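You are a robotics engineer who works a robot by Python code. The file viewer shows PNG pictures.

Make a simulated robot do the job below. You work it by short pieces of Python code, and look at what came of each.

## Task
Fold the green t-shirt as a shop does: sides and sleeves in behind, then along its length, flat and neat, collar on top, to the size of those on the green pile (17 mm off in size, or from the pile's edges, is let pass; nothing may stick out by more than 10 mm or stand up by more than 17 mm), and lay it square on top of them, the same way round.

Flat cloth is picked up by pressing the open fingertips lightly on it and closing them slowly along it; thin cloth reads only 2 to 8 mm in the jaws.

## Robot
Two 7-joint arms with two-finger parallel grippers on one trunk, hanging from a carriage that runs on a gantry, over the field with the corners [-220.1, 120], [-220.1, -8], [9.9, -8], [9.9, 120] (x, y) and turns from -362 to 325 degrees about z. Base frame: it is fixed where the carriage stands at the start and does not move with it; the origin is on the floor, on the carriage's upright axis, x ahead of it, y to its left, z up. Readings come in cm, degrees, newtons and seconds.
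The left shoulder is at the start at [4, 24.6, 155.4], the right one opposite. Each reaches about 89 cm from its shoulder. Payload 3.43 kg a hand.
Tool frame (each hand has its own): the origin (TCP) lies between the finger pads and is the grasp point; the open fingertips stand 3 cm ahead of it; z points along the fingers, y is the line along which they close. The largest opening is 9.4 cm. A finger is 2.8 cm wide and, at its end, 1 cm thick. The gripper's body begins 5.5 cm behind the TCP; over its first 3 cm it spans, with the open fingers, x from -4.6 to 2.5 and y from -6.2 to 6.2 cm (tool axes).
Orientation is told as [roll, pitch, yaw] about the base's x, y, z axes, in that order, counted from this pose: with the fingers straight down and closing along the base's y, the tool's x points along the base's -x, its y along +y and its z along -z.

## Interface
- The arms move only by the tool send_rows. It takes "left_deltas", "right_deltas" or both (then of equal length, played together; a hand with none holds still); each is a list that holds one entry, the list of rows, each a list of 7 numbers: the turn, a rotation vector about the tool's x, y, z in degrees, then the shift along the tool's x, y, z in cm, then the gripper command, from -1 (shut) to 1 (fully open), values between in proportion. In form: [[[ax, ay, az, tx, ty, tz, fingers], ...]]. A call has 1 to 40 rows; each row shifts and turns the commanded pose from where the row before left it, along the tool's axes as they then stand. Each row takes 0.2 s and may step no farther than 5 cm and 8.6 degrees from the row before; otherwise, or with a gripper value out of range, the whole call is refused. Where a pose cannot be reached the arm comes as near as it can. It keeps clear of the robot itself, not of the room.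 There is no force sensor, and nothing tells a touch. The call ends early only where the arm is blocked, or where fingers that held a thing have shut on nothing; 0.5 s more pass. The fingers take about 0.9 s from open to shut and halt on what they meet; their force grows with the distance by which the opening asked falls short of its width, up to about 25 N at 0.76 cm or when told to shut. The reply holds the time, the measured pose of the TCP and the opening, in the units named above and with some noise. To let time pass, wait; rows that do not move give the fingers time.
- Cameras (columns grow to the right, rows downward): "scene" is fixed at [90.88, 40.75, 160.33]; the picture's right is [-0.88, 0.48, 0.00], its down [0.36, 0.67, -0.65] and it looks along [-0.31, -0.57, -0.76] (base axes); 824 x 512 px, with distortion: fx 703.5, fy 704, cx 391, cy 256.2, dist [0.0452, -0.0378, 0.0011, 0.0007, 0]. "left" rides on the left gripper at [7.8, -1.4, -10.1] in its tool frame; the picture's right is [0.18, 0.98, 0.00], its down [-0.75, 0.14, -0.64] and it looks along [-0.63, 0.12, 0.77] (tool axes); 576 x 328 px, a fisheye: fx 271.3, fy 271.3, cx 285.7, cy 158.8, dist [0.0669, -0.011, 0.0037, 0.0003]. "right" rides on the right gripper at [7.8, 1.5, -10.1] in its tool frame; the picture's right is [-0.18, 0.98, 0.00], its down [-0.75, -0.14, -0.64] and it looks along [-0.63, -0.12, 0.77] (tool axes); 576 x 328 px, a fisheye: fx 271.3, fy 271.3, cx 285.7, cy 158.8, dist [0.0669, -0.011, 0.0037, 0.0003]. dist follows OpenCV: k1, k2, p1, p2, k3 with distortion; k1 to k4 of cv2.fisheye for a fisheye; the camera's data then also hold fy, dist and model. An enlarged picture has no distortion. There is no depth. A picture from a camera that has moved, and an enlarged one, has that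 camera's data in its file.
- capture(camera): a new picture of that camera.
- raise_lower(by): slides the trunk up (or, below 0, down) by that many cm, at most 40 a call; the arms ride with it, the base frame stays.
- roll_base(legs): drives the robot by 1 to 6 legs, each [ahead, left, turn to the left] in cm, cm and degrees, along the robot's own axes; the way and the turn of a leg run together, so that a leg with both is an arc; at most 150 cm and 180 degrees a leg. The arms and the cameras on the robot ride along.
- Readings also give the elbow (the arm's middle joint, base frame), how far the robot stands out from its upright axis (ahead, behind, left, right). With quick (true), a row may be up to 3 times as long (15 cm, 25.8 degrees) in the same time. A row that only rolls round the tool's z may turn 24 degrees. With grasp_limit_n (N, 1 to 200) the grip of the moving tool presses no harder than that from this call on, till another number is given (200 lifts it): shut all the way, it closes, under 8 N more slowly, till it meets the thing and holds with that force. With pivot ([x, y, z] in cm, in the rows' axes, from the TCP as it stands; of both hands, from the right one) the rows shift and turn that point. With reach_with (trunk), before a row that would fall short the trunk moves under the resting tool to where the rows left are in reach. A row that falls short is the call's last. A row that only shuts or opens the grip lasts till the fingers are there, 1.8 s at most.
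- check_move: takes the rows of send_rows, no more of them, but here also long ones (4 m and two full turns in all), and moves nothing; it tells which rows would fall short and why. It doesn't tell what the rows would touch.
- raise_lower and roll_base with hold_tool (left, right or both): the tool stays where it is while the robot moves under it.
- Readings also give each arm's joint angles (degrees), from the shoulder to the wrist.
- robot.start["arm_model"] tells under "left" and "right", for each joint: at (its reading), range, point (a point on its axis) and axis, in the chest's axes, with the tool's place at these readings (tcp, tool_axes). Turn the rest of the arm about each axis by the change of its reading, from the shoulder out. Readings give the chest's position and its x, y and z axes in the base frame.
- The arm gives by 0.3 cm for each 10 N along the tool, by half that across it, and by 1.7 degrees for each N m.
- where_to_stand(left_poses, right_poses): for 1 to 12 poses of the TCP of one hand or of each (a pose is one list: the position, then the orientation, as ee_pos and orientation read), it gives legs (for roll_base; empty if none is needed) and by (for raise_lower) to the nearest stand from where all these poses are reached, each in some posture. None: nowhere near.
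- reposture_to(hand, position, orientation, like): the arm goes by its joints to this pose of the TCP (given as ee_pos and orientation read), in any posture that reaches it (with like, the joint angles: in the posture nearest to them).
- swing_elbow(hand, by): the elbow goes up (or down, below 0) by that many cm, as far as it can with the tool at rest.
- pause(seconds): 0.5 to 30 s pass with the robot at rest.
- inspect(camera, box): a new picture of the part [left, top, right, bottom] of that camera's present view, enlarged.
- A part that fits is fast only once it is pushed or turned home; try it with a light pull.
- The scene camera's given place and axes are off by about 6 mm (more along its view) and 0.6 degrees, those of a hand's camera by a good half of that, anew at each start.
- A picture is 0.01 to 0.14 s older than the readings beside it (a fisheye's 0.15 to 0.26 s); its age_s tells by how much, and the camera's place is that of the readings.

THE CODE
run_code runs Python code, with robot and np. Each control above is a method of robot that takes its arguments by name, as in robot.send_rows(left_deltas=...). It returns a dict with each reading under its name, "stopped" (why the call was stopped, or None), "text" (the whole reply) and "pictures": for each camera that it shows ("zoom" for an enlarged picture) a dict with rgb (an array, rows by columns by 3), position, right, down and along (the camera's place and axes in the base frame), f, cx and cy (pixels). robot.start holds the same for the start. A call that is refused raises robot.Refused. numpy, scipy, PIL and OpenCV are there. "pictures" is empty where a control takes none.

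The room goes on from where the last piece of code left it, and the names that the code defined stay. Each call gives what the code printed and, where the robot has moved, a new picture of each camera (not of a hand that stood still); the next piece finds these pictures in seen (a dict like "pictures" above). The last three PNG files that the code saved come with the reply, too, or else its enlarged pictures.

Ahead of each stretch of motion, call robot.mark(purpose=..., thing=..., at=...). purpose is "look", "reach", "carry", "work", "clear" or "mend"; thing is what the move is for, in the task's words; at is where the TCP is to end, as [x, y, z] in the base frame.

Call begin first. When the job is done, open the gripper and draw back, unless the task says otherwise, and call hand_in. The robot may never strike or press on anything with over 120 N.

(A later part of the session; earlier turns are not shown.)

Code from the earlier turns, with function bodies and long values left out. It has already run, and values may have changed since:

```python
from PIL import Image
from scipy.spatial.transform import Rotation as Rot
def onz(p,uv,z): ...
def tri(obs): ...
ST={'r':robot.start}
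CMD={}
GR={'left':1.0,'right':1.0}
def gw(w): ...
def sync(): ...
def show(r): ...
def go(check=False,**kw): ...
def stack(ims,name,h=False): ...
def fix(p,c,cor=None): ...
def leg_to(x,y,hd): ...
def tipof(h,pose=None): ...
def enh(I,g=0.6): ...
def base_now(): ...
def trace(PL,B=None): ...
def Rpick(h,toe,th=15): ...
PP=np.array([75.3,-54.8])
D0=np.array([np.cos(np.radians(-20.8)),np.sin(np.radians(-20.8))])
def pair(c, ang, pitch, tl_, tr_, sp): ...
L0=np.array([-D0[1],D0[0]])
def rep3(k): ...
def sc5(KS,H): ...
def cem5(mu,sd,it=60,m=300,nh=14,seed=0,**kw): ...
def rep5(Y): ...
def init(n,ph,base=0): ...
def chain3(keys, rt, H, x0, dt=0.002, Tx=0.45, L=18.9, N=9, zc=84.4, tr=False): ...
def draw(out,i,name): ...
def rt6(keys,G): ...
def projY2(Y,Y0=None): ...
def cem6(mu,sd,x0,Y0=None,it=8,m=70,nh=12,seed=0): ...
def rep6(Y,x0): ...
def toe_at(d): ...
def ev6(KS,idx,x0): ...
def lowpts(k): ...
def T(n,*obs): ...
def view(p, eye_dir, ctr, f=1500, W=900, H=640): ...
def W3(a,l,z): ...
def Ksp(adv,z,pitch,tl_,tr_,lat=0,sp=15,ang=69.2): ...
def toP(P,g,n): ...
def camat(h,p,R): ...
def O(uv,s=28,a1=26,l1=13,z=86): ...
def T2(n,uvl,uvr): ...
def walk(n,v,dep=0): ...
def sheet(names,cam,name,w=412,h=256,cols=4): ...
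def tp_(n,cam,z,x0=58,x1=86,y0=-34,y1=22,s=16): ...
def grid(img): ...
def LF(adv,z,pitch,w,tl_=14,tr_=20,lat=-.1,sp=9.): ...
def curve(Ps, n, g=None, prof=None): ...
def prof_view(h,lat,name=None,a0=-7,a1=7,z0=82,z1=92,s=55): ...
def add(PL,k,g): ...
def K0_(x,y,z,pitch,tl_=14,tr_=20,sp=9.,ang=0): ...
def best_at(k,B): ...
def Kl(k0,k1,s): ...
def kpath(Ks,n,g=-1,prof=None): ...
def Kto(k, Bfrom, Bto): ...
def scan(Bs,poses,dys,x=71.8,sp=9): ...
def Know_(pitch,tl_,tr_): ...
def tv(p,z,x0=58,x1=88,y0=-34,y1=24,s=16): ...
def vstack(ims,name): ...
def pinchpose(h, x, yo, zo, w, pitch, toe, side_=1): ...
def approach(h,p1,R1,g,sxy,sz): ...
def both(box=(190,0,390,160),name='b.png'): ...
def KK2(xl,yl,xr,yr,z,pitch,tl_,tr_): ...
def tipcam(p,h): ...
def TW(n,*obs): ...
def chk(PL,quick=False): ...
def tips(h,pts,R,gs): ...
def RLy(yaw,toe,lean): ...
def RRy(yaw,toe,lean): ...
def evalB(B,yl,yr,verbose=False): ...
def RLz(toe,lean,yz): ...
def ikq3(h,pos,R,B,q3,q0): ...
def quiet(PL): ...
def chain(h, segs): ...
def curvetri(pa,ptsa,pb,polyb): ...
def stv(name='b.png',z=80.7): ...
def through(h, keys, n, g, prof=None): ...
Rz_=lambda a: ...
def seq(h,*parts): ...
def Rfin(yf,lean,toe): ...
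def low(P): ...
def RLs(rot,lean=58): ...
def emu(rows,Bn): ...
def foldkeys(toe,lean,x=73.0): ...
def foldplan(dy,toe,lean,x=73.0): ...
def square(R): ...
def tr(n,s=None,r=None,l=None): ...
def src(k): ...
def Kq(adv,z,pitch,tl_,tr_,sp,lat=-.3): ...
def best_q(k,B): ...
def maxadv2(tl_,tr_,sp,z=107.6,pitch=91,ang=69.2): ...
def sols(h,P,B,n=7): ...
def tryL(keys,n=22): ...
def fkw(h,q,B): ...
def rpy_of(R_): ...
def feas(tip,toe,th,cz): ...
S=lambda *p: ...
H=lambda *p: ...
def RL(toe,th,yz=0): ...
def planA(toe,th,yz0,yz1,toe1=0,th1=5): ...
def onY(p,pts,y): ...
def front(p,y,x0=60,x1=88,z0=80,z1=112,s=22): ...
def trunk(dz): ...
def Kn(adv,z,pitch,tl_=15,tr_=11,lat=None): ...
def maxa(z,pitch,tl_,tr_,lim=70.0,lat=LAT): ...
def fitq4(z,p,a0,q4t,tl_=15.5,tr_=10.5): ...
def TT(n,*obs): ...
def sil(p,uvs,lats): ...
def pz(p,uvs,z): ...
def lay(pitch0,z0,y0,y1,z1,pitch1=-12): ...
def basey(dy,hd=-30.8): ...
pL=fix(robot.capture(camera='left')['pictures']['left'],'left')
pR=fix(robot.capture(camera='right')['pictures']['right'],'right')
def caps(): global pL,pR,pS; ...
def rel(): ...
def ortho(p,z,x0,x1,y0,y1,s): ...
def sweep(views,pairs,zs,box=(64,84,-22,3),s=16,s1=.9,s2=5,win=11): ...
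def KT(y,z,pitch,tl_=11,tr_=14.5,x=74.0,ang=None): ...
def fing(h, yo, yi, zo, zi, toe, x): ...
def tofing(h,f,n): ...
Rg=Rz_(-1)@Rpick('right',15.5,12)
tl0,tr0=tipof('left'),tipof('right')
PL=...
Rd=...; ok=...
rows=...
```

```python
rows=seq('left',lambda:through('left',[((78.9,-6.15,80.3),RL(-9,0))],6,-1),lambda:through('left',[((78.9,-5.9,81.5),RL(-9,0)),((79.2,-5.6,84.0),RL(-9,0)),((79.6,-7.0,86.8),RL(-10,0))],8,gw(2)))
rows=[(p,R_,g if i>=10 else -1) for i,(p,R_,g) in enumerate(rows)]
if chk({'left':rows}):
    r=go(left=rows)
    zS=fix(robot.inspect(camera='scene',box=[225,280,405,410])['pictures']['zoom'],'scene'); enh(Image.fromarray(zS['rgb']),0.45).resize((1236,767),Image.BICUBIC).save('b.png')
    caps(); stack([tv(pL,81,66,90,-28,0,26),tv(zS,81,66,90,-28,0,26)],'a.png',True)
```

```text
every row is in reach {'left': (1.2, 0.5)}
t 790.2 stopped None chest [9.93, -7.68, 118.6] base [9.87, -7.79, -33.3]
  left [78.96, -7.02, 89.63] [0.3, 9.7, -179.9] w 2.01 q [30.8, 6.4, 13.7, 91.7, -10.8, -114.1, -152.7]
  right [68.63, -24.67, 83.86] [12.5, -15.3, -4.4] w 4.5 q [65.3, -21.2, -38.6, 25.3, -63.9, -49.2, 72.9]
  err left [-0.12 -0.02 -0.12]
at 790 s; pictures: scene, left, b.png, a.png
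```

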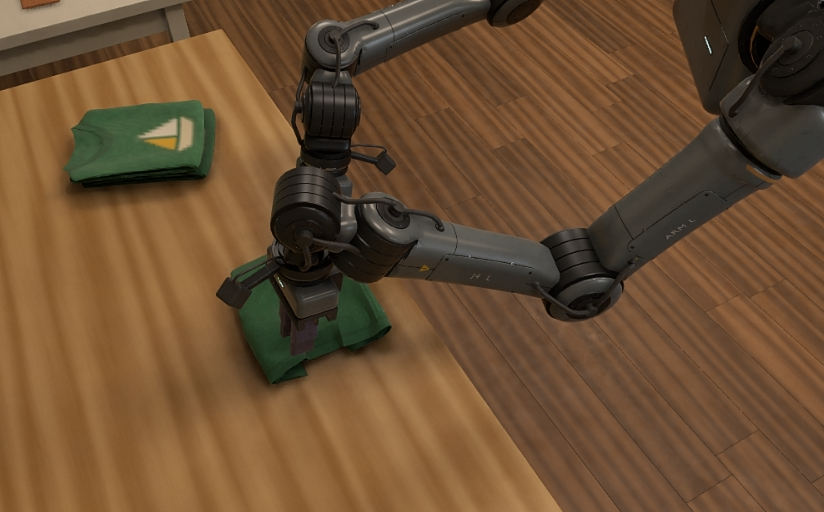

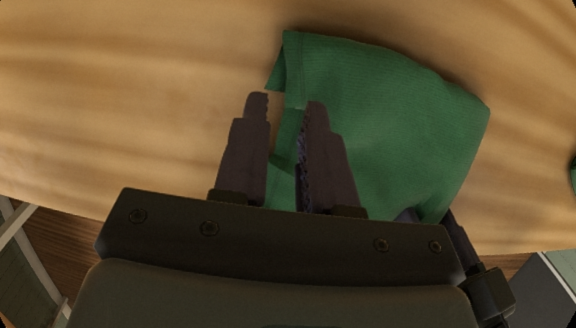

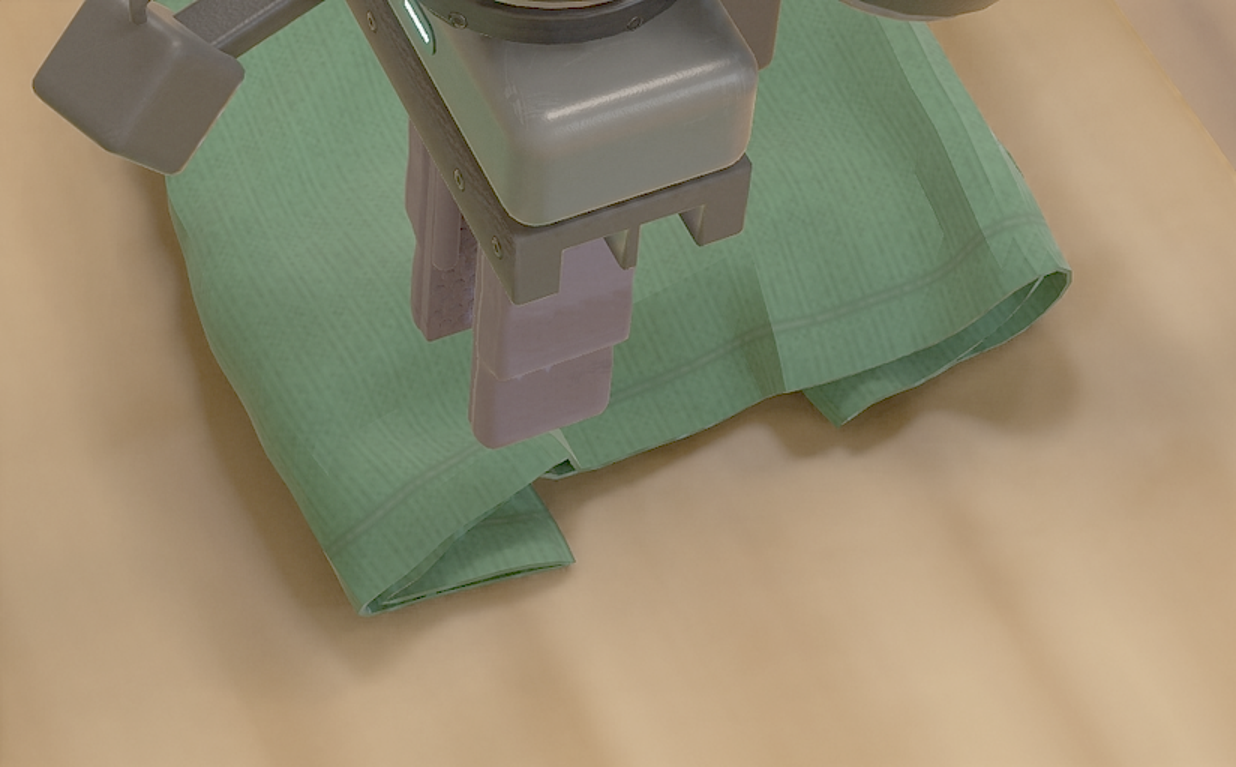

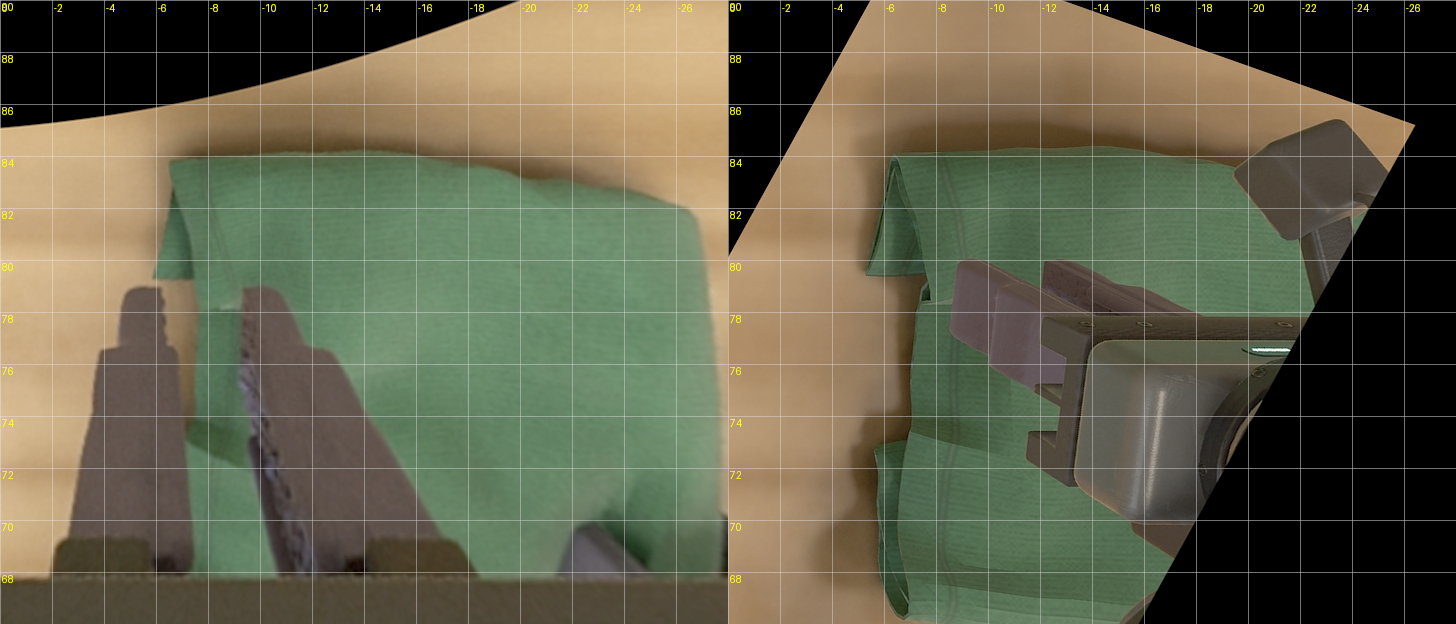

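```python
robot.mark(purpose='reach',thing='fold of the green t-shirt',at=[79.5,-25.2,83.8])
ok=False
for mids in ([((80.0,-14.5,86.5),RL(-6,2)),((79.6,-21.5,85.8),RL(3,7))],[((80.3,-14.5,86.0),RL(-8,1)),((79.9,-21.5,85.4),RL(0,5))]):
    Lg=Rz_(-1)@Rpick('left',11,12)
    rows=through('left',mids+[((78.95,-24.65,84.2),Lg)],16,gw(4.5))
    t=quiet({'left':rows}); print(t)
    if 'every row' in t: ok=True;break
if ok and chk({'left':rows}):
    r=go(left=rows)
    zS=fix(robot.inspect(camera='scene',box=[215,230,435,410])['pictures']['zoom'],'scene'); enh(Image.fromarray(zS['rgb']),0.45).resize((1236,767),Image.BICUBIC).save('b.png')
    za,zb=both((170,0,410,200),'c.png'); caps(); stack([tv(pL,81.3,60,88,-30,-2,24),tv(pR,81.3,60,88,-30,-2,24)],'a.png',True)
```

```text
every row is in reach
every row is in reach {'left': (1.5, 3.0)}
t 793.7 stopped None chest [9.95, -7.69, 118.6] base [9.86, -7.79, -33.3]
  left [79.3, -25.31, 87.04] [-12.3, -10.7, -178.8] w 4.41 q [73.0, -1.8, -3.6, 11.8, -3.4, -100.7, -141.2]
  right [68.63, -24.68, 83.86] [12.5, -15.2, -4.4] w 4.5 q [65.3, -21.2, -38.6, 25.3, -64.0, -49.2, 73.0]
  err left [-0.21 -0.04 -0.04]
at 794 s; pictures: scene, left, b.png, c.png, a.png
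```

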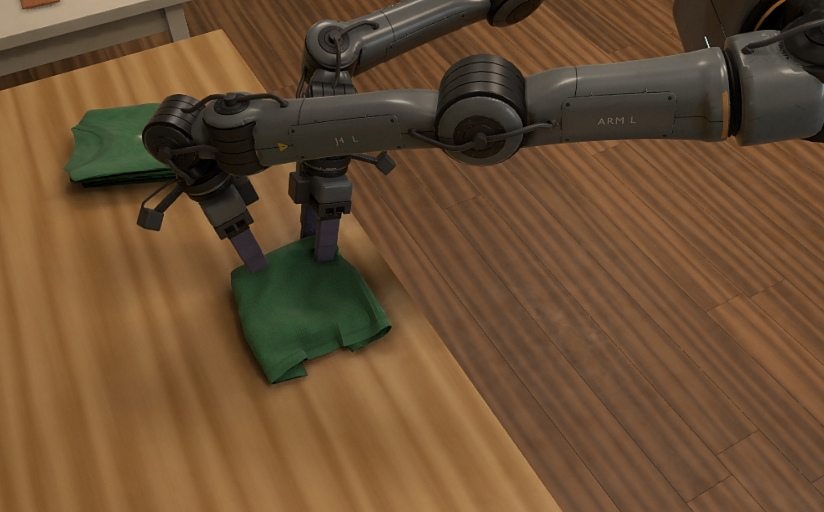

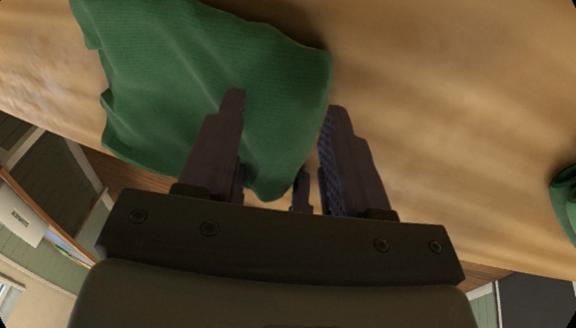

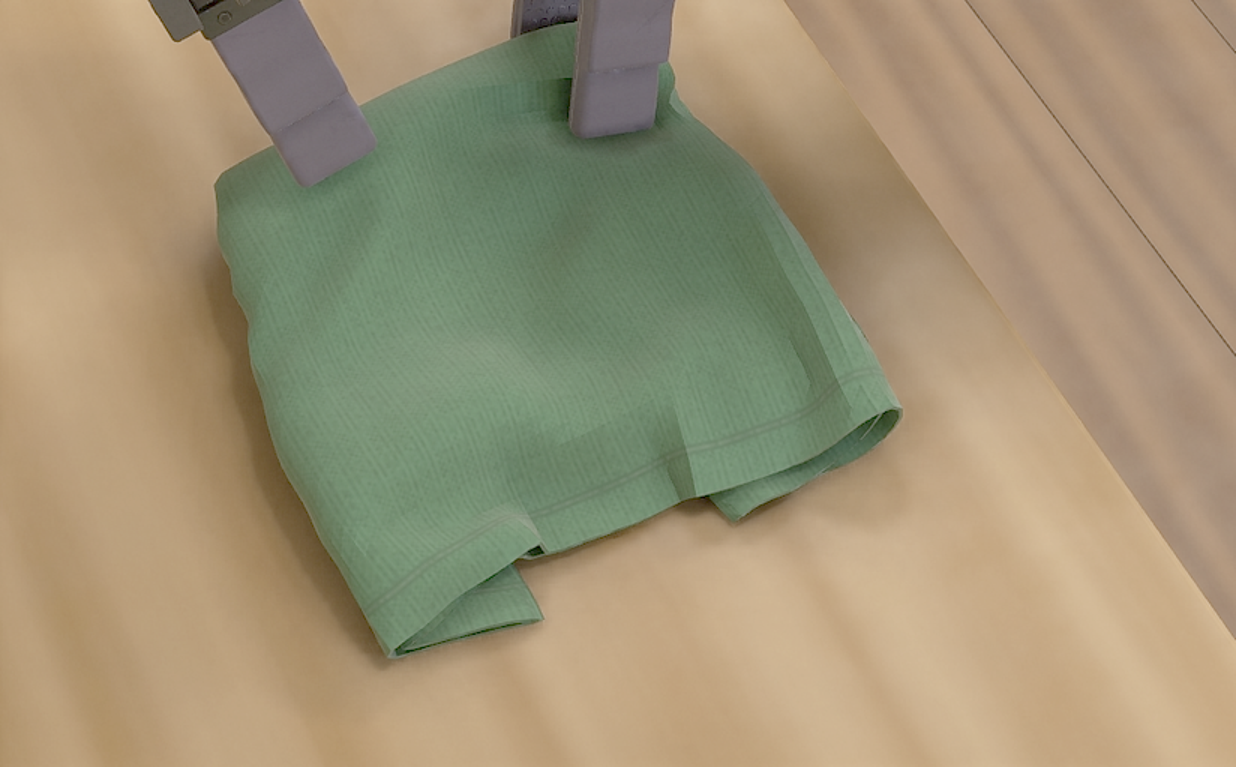

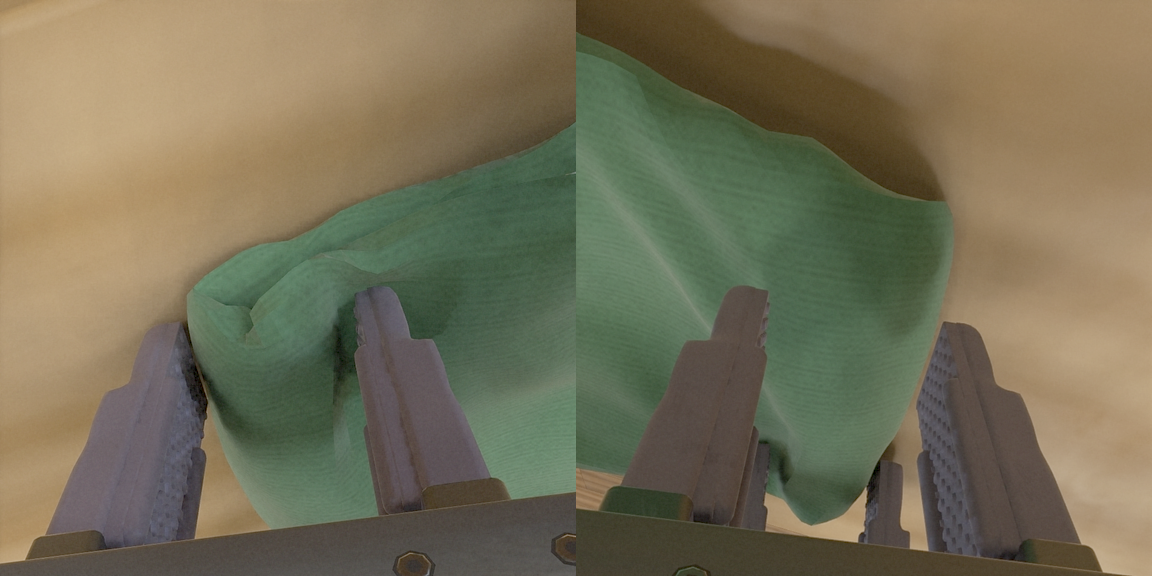

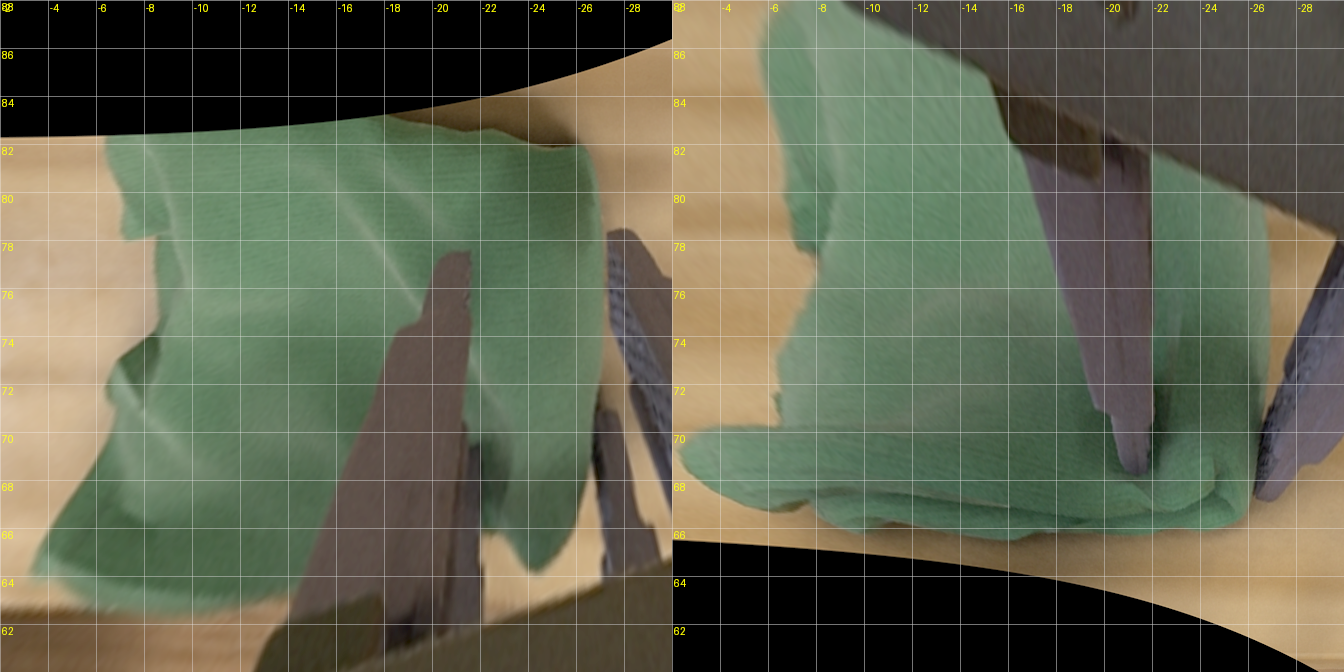

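```python
for toe,pt in ((10,11),(9.5,10.5),(9,10),(8,10)):
    Lg=Rz_(-1.5)@Rpick('left',toe,pt)
    rows=through('left',[((78.85,-25.0,83.0),Lg),((78.85,-25.0,80.8),Lg)],6,gw(4.5))
    t=quiet({'left':rows}); print(toe,t)
    if 'every row' in t: break
if chk({'left':rows}):
    r=go(left=rows); za,zb=both((170,0,410,200),'c.png')
    zS0=fix(robot.inspect(camera='scene',box=[215,230,435,410])['pictures']['zoom'],'scene'); zr0=fix(robot.inspect(camera='right',box=[430,0,560,90])['pictures']['zoom'],'right')
```

```text
10 left hand would fall short: row 5 (row 5: the arm is stretched; short by 0.4 cm and 0.0 degrees; the last pose is in reach with th
9.5 every row is in reach
every row is in reach {'left': (0.9, 1.0)}
t 795.3 stopped None chest [9.93, -7.7, 118.61] base [9.86, -7.79, -33.3]
  left [79.11, -25.51, 83.71] [-10.8, -9.0, -179.8] w 4.41 q [68.2, -2.0, -4.4, 16.0, -0.9, -97.8, -143.7]
  right [68.61, -24.74, 83.86] [12.4, -15.2, -4.4] w 4.53 q [65.4, -21.3, -38.6, 25.2, -63.9, -49.3, 73.0]
  err left [-0.22  0.04  0.  ]
at 795 s; pictures: scene, left, c.png
```

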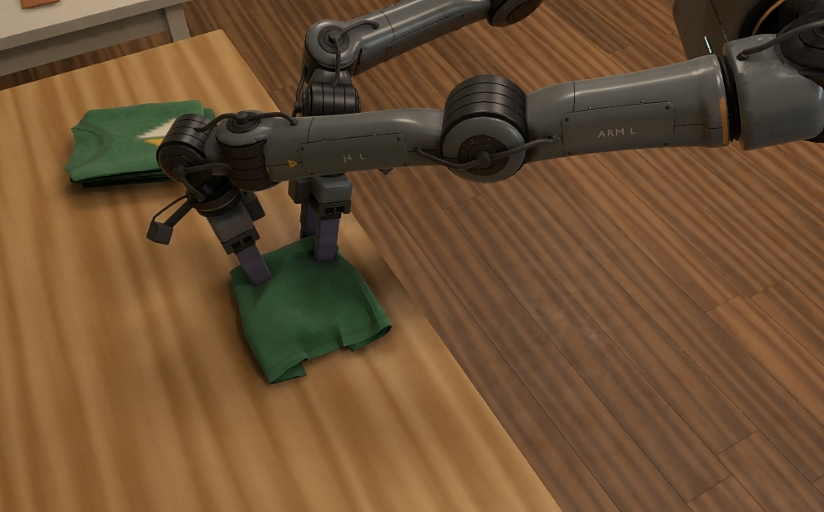

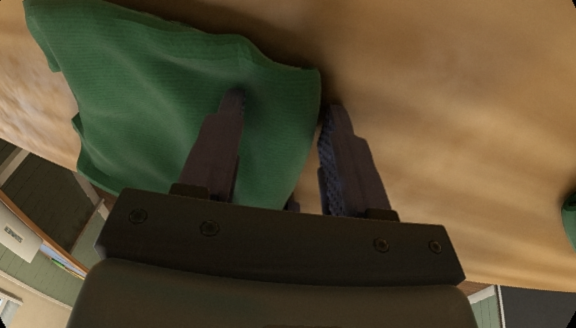

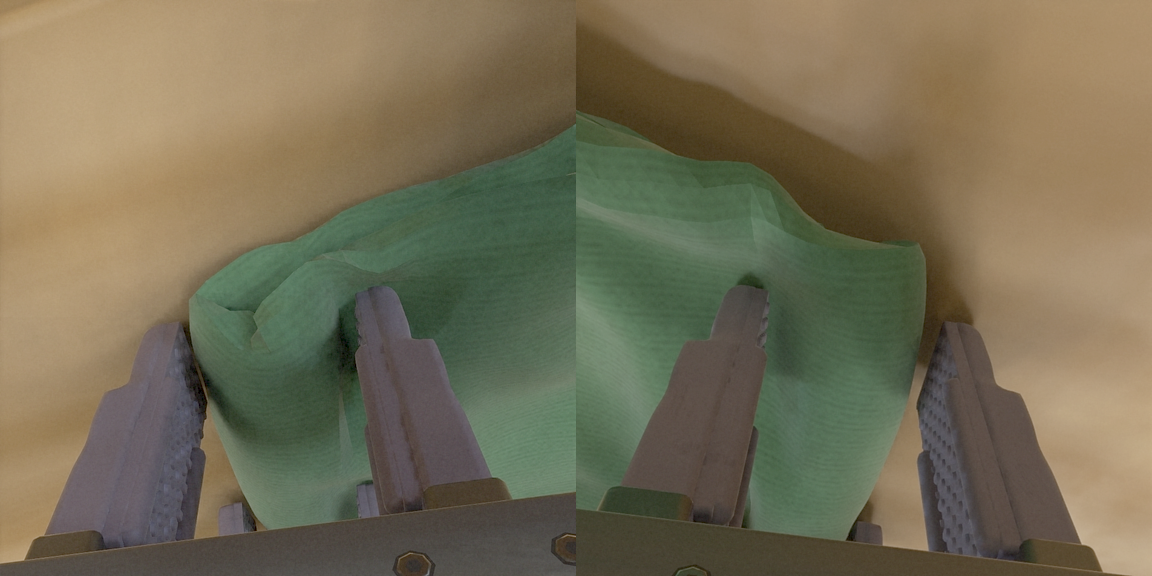

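```python
PL={}; U=np.array([0,0,1.]); Yv=np.array([0,1.,0])
Wd=(3.8,3.3,2.8,2.8,2.2,2.2,1.6,0,0); Zd=(0,0,0,.15,.15,.38,.38,.38,.38)
for h,ys,z0 in (('left',(.35,.4,.4,.4,.35,.35,.3,.3,.3),.02),('right',(0,-.05,-.1,-.1,-.2,-.2,-.25,-.25,-.25),-.07)):
    p,R_=CMD[h]; PL[h]=[(p+(z+z0)*U+y*Yv,R_,gw(w)) for y,z,w in zip(ys,Zd,Wd)]
if chk(PL):
    r=go(**PL); za,zb=both((190,0,390,200),'c.png')
    zS=fix(robot.inspect(camera='scene',box=[215,230,435,410])['pictures']['zoom'],'scene'); enh(Image.fromarray(zS['rgb']),0.45).resize((1236,767),Image.BICUBIC).save('b.png')
    zr1=fix(robot.inspect(camera='right',box=[430,0,560,90])['pictures']['zoom'],'right'); enh(Image.fromarray(np.hstack([zr0['rgb'],zr1['rgb']])),.45).save('a.png')
```

```text
every row is in reach {'left': (0.4, 0.0), 'right': (0.2, 0.0)}
t 799.6 stopped None chest [9.95, -7.68, 118.6] base [9.87, -7.79, -33.3]
  left [79.25, -25.23, 84.13] [-10.9, -9.1, -179.6] w 0.84 q [67.1, -1.7, -4.2, 18.8, -1.3, -99.6, -143.5]
  right [68.65, -24.91, 84.11] [12.4, -15.3, -4.4] w 0.84 q [65.5, -21.0, -38.4, 25.6, -64.4, -49.4, 73.3]
  err left [-0.08  0.02  0.02]
  err right [ 0.06 -0.02  0.02]
at 800 s; pictures: scene, right, left, c.png, b.png, a.png
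```

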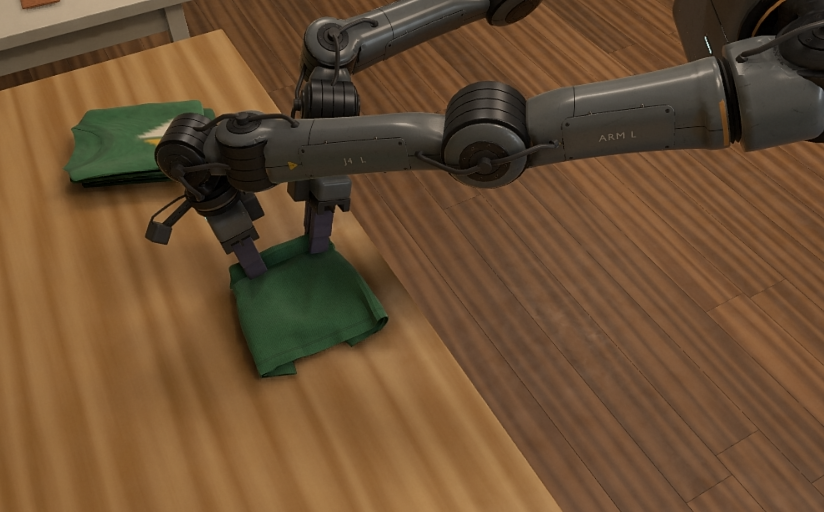

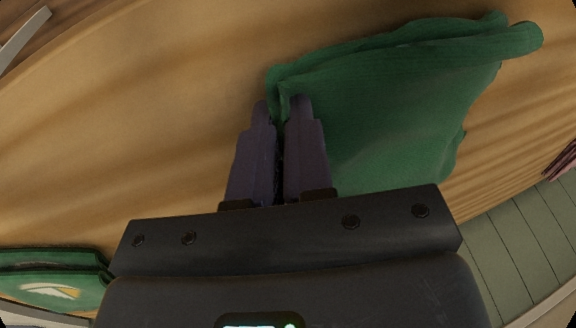

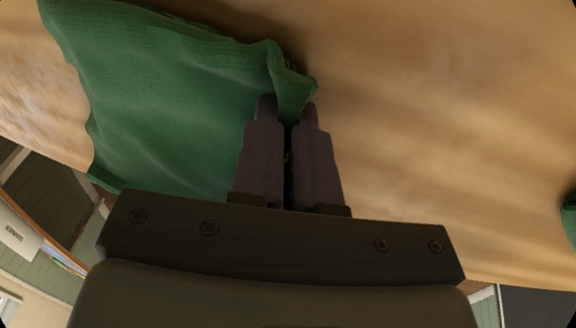

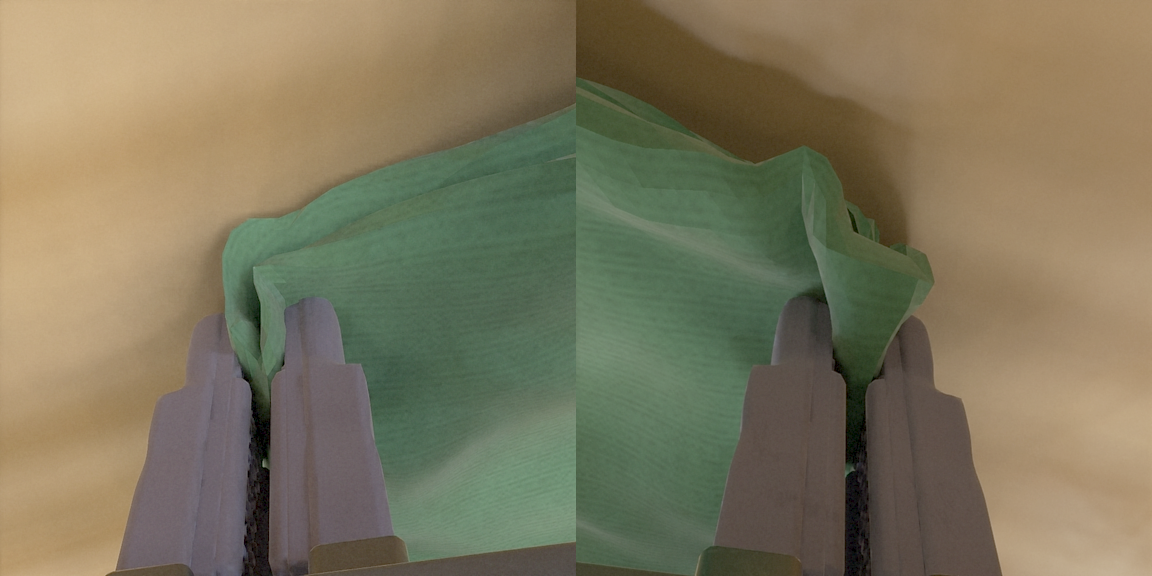

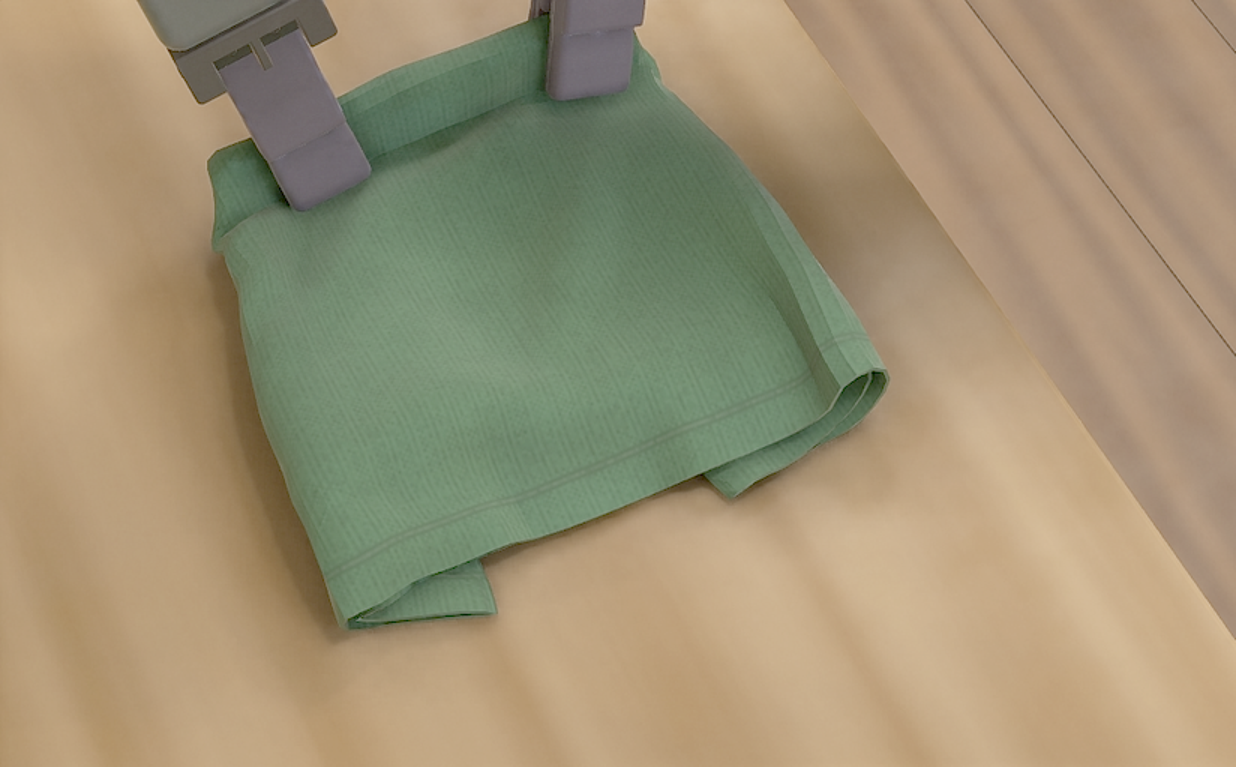

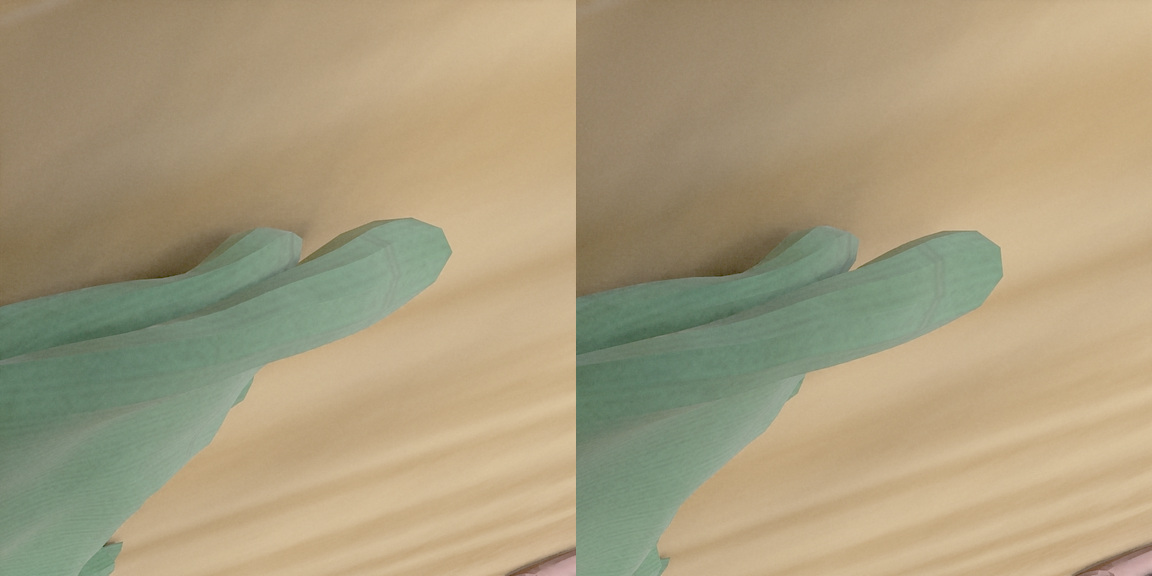

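```python
for z in (81.1,):
    print(z,'sh before',onz(zr0,(302,238),z)[0].round(2),'after',onz(zr1,(858-576,238),z)[0].round(2))
print('hem near before',tri([(zr0,(451,251)),(zS0,S(901,410))]),'after',tri([(zr1,(1002-576,275)),(zS,S(880,370))]))
for nm,b in (('far corner',(345,627)),('x81',(480,558)),('mid',(600,515)),('x72',(703,473)),('far flap',(496,613)),('near flap',(732,497))):
    print(nm,onz(zS,S(*b),80.4)[0].round(2))
print(tipof('left').round(2),tipof('right').round(2))
front(zS,-24.8,z0=80,z1=90).save('a.png')
```

```text
81.1 sh before [66.61 -7.76 81.1 ] after [66.65 -8.17 81.1 ]
hem near before (array([66.88, -5.64, 82.86]), [0.07, 0.07]) after (array([66.94, -6.85, 83.57]), [0.06, 0.06])
far corner [84.76 -8.33 80.4 ]
x81 [80.16 -8.58 80.4 ]
mid [76.22 -8.19 80.4 ]
x72 [72.68 -8.02 80.4 ]
far flap [80.52 -6.54 80.4 ]
near flap [72.28 -6.77 80.4 ]
[ 78.85 -24.7   81.2 ] [ 69.4  -24.3   81.26]
at 800 s; pictures: a.png
```

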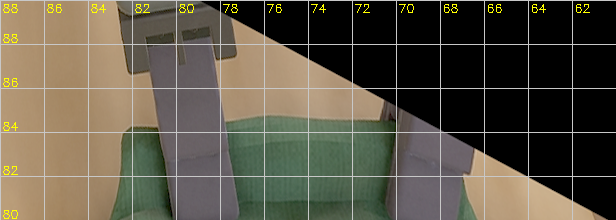

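```python
robot.mark(purpose='carry',thing='green t-shirt',at=[79.3,-25.2,108.6])
r=trunk(24.5); show(r)
zS=fix(robot.inspect(camera='scene',box=[160,100,430,350])['pictures']['zoom'],'scene'); enh(Image.fromarray(zS['rgb']),0.45).resize((1236,767),Image.BICUBIC).save('b.png')
za,zb=both((170,0,410,200),'a.png')
caps(); front(zS,-20).save('c.png')
```

```text
trunk None (9.91, -7.69, -33.3, 143.07) [ 78.7 -24.7 105.5] [ 69.4 -24.3 105.6]
t 803.3 stopped None chest [9.91, -7.69, 143.07] base [9.86, -7.79, -33.3]
  left [79.19, -25.26, 108.39] [-10.7, -9.2, -179.7] w 0.78 q [67.3, -1.8, -4.4, 18.1, 0.4, -99.0, -145.0]
  right [68.6, -24.92, 108.47] [12.2, -15.2, -4.3] w 0.81 q [65.6, -21.1, -38.7, 25.3, -64.3, -49.2, 73.2]
at 804 s; pictures: scene, right, left, b.png, a.png, c.png
```

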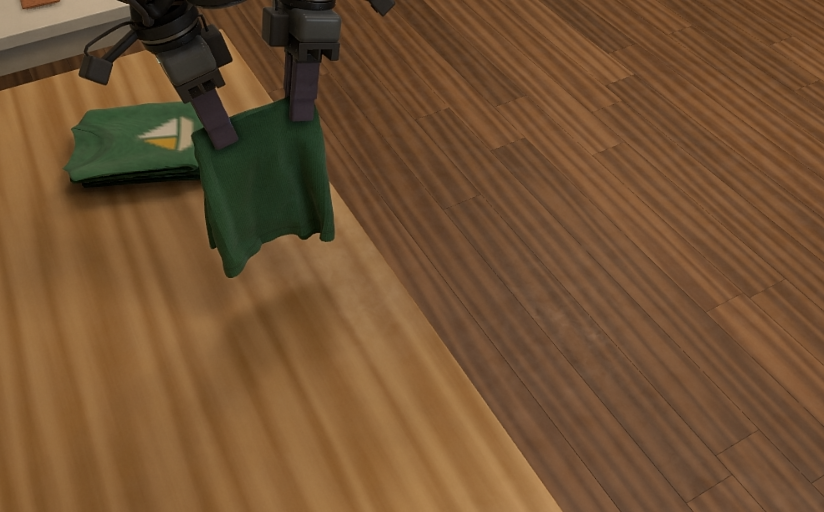

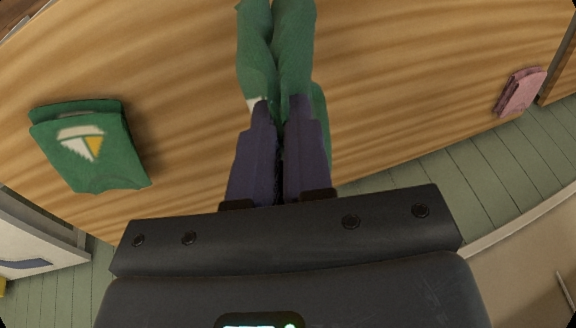

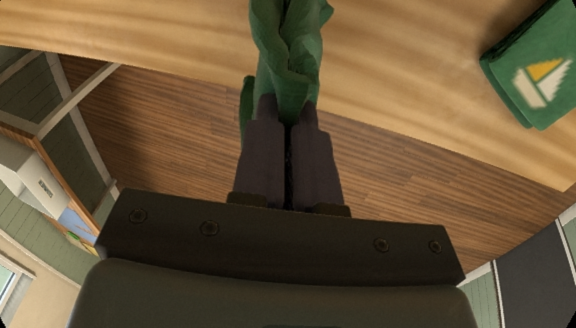

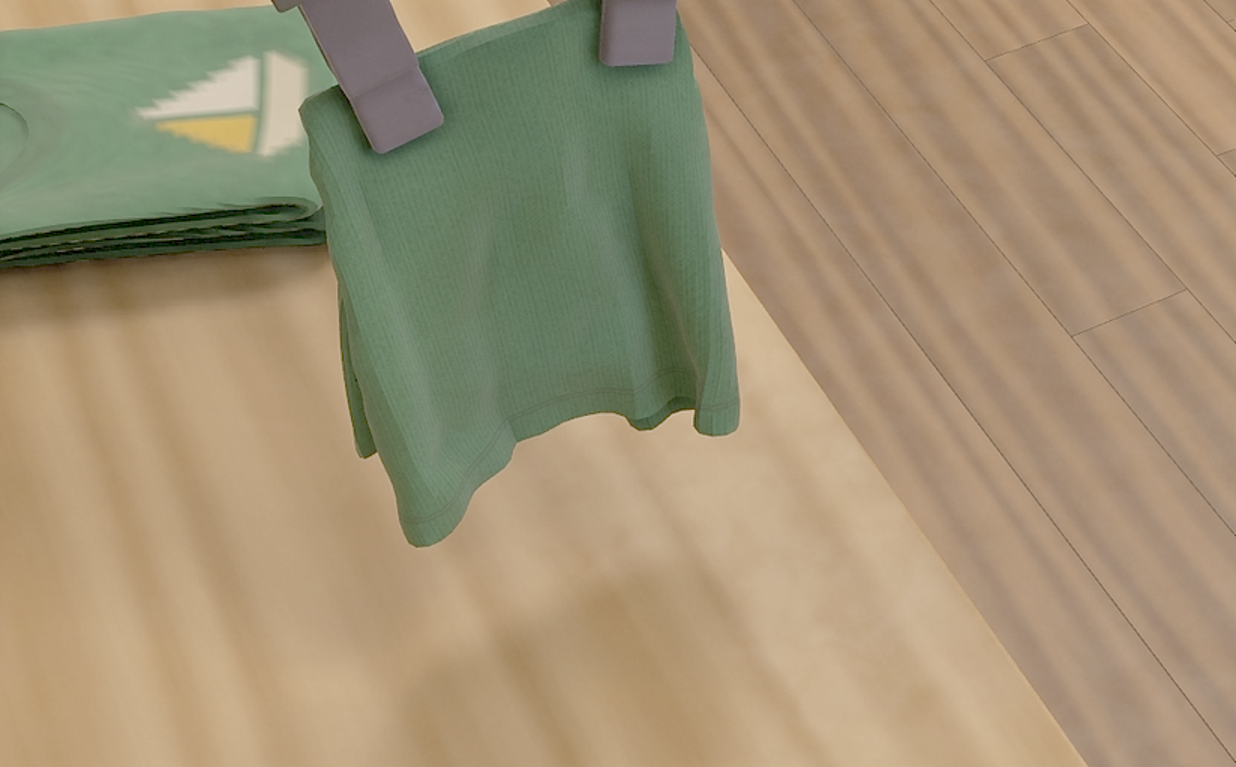

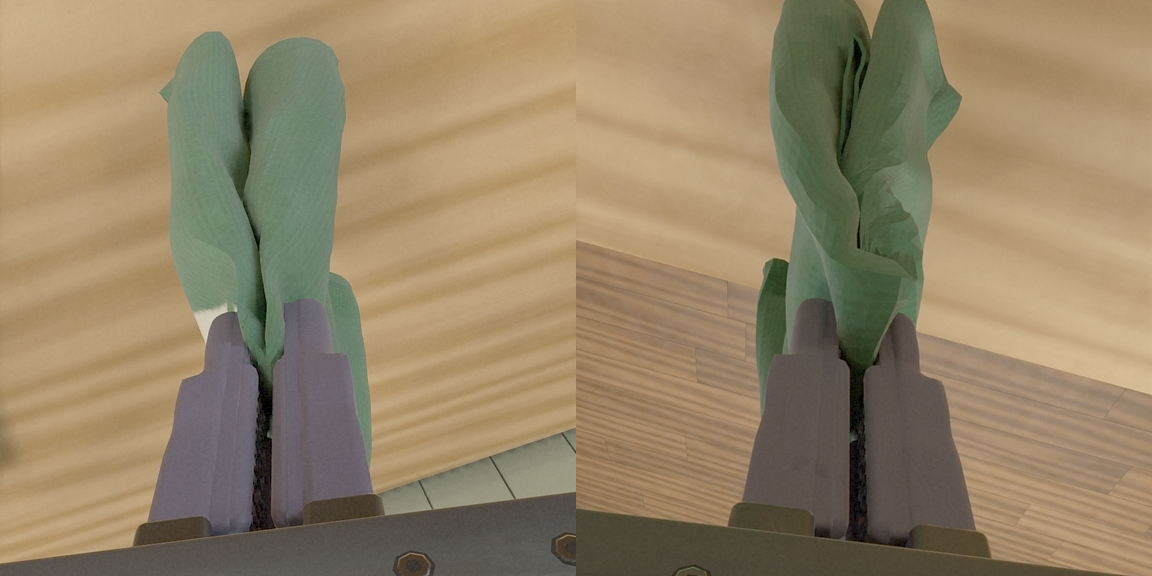

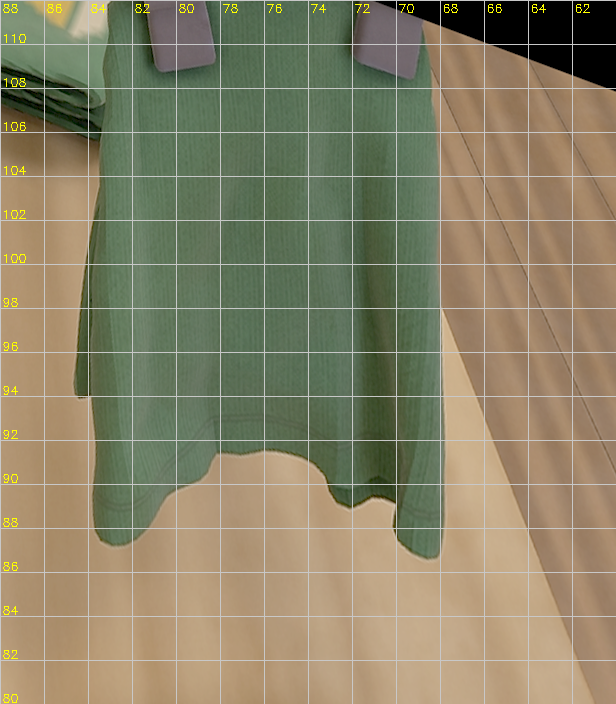

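```python
eF=[S(*p) for p in [(400,520),(405,537),(413,546),(430,546),(445,538),(462,522),(470,495),(505,467),(515,442)]]
eN=[S(*p) for p in [(697,400),(695,428),(705,434),(722,435),(738,428),(740,400)]]
print('far');curvetri(za,[(333,274),(345,279),(352,292)],zS,eF)
print('near');curvetri(zb,[(787-576,262),(775-576,259),(766-576,264)],zS,eN)
print('near from right');curvetri(za,[(300,38),(320,41),(336,58)],zS,eN)
for z in (87,88,89,90): print(z,'near sh',onz(za,(212,32),z)[0].round(2),'neck R',onz(za,(161,93),z)[0].round(2),'neck L',onz(zb,(961-576,97),z)[0].round(2),'far sh(scene)',onz(zS,S(360,458),z)[0].round(2),onz(zb,(905-576,0),z)[0].round(2))
tL,tR=tipof('left'),tipof('right'); c0=(tL+tR)/2; v=tL-tR; sp0=float(np.linalg.norm(v[:2])); a0=float(np.degrees(np.arctan2(v[1],v[0]))); print(c0,sp0,a0)
Bs=base_now()
for B in ((9.91,-7.69,-33.3,110.0),(9.9,-7.85,-31,110.0),(9.9,-7.85,-32,110.0),(9.85,-7.75,-30.6,110.0)):
    for tl_,tr_ in ((15.5,10.5),(14,12),(12,13),(17,9)): print(B,tl_,tr_,maxa(107.8,91,tl_,tr_,lat=.35),maxa(93.3,80,tl_,tr_,lat=.35),maxa(93.3,80,tl_,tr_,lat=-.5))
B=Bs
```

```text
far
(333, 274) [ 82.18 -18.84  88.72] [0.0, 0.0] [299. 357.]
(345, 279) [ 82.32 -18.27  89.39] [0.0, 0.0] [298. 357.]
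(352, 292) [ 83.33 -17.98  89.65] [0.0, 0.0] [284. 364.]
near
(211, 262) [ 69.59 -18.68  88.41] [0.0, 0.0] [478. 290.]
(199, 259) [ 70.63 -18.37  90.02] [0.0, 0.0] [464. 283.]
(190, 264) [ 69.8 -17.7  89.5] [0.0, 0.0] [480. 290.]
near from right
(300, 38) [ 68.84 -18.61  88.35] [0.0, 0.0] [488. 287.]
(320, 41) [ 68.7  -18.05  89.71] [0.0, 0.0] [493. 278.]
(336, 58) [ 69.54 -17.43  89.78] [0.0, 0.0] [485. 288.]
87 near sh [ 67.92 -22.3   87.  ] neck R [ 69.58 -25.44  87.  ] neck L [ 79.96 -26.16  87.  ] far sh(scene) [ 83.81 -26.39  87.  ] [ 83.04 -22.65  87.  ]
88 near sh [ 67.59 -22.39  88.  ] neck R [ 69.2  -25.42  88.  ] neck L [ 80.25 -26.15  88.  ] far sh(scene) [ 83.92 -25.48  88.  ] [ 83.22 -22.76  88.  ]
89 near sh [ 67.26 -22.48  89.  ] neck R [ 68.81 -25.4   89.  ] neck L [ 80.53 -26.15  89.  ] far sh(scene) [ 84.03 -24.56  89.  ] [ 83.4  -22.87  89.  ]
90 near sh [ 66.92 -22.56  90.  ] neck R [ 68.42 -25.38  90.  ] neck L [ 80.81 -26.14  90.  ] far sh(scene) [ 84.15 -23.65  90.  ] [ 83.58 -22.98  90.  ]
[ 74.06498013 -24.5254648  105.56020722] 9.308576758725248 -2.216542409811414
(9.91, -7.69, -33.3, 110.0) 15.5 10.5 (12.17, [68.23, 70.0]) (10.68, [68.41, 70.0]) (10.63, [68.77, 70.0])
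(9.91, -7.69, -33.3, 110.0) 14 12 (12.02, [68.24, 70.0]) (10.53, [68.42, 70.0]) (10.47, [68.79, 70.0])
(9.91, -7.69, -33.3, 110.0) 12 13 (11.91, [68.37, 70.0]) (10.42, [68.55, 70.0]) (10.35, [68.92, 70.0])
(9.91, -7.69, -33.3, 110.0) 17 9 (12.3, [68.21, 70.0]) (10.82, [68.4, 70.0]) (10.77, [68.76, 70.0])
(9.9, -7.85, -31, 110.0) 15.5 10.5 (13.2, [70.0, 69.97]) (11.54, [70.0, 69.8]) (11.06, [70.0, 69.39])
(9.9, -7.85, -31, 110.0) 14 12 (13.04, [70.0, 69.96]) (11.38, [70.0, 69.79]) (10.89, [70.0, 69.37])
(9.9, -7.85, -31, 110.0) 12 13 (12.79, [70.0, 69.82]) (11.13, [70.0, 69.65]) (10.62, [70.0, 69.22])
(9.9, -7.85, -31, 110.0) 17 9 (13.33, [70.0, 69.97]) (11.68, [70.0, 69.81]) (11.21, [70.0, 69.4])
(9.9, -7.85, -32, 110.0) 15.5 10.5 (12.79, [69.22, 70.0]) (11.31, [69.38, 70.0]) (11.25, [69.74, 70.0])
(9.9, -7.85, -32, 110.0) 14 12 (12.65, [69.23, 70.0]) (11.16, [69.39, 70.0]) (11.1, [69.75, 70.0])
(9.9, -7.85, -32, 110.0) 12 13 (12.54, [69.35, 70.0]) (11.05, [69.51, 70.0]) (10.98, [69.88, 70.0])
(9.9, -7.85, -32, 110.0) 17 9 (12.92, [69.21, 70.0]) (11.44, [69.37, 70.0]) (11.39, [69.73, 70.0])
(9.85, -7.75, -30.6, 110.0) 15.5 10.5 (12.88, [70.0, 69.56]) (11.22, [70.0, 69.4]) (10.74, [70.0, 68.99])
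(9.85, -7.75, -30.6, 110.0) 14 12 (12.72, [70.0, 69.55]) (11.06, [70.0, 69.39]) (10.57, [70.0, 68.97])
(9.85, -7.75, -30.6, 110.0) 12 13 (12.47, [70.0, 69.41]) (10.8, [70.0, 69.25]) (10.3, [70.0, 68.82])
(9.85, -7.75, -30.6, 110.0) 17 9 (13.02, [70.0, 69.57]) (11.36, [70.0, 69.41]) (10.89, [70.0, 69.0])
at 804 s; pictures: none, as the robot has not moved
```

```python
robot.mark(purpose='carry',thing='green t-shirt onto the green pile',at=[70.0,-57.5,106.5])
r=robot.roll_base(legs=[leg_to(9.9,-7.92,-31.7)]); ST['r']=r; sync(); print(r['stopped'],base_now())
tL,tR=tipof('left'),tipof('right'); c0=(tL+tR)/2; v=tL-tR; sp0=float(np.linalg.norm(v[:2])); a0=float(np.degrees(np.arctan2(v[1],v[0]))); print(c0,sp0,a0)
LAT=-.6
B=base_now()[:3]+(110.0,); print(maxa(107.8,91,15.5,10.5,lat=-.6),maxa(93.3,80,15.5,10.5,lat=-.6)); B=base_now()
k0=[c0,a0,-11.5,9.3,15.1,sp0]; P0=pair(*k0)
for h in P0: print(h,np.degrees(Rot.from_matrix(P0[h][1].T@CMD[h][1]).as_rotvec()).round(1),(P0[h][0]-CMD[h][0]).round(2))
km=[[*(PP-8*D0+8*L0),107.5],50,35,12.5,13.5,sp0]; k1=Kn(-0.6,105.6,72,13.5,12.5)
PL=kpath([k0,km,k1],30)
if chk(PL): _=trace(PL)
```

```text
None (9.89, -7.72, -31.3, 143.08)
[ 74.48213734 -22.82675606 105.61088028] 9.297083559249712 -0.5198550914423976
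(12.7, [70.0, 69.72]) (11.03, [70.0, 69.55])
left [-1.  -0.2 -0.4] [-0.01 -0.05  0.06]
right [-0.5 -0.3 -0.9] [ 0.02  0.03 -0.06]
every row is in reach {'left': (1.1, 4.8), 'right': (1.7, 4.8)}
[(1.9, 0.11), (1.9, 0.01), (2.9, 0), (2.7, 0), (3.2, 0), (4.0, 0), (3.1, 0), (3.9, 0), (4.2, 0), (3.5, 0), (3.6, 0), (4.7, 0), (4.8, 0), (4.5, 0), (4.6, 0), (4.2, 0), (4.7, 0), (4.1, 0), (4.2, 0), (4.7, 0), (4.2, 0), (4.5, 0), (4.5, 0), (4.3, 0), (5.1, 0), (5.5, 0), (4.8, 0), (4.0, 0), (4.4, 0), (4.5, 0)]
{'left': array([ 38., -22., -12.,  41.,  22.,  -7., -92.]), 'right': array([ 62.,  23., -94.,  53.,  11.,  -7.,  -5.])}
at 806 s; pictures: scene, right, left
```

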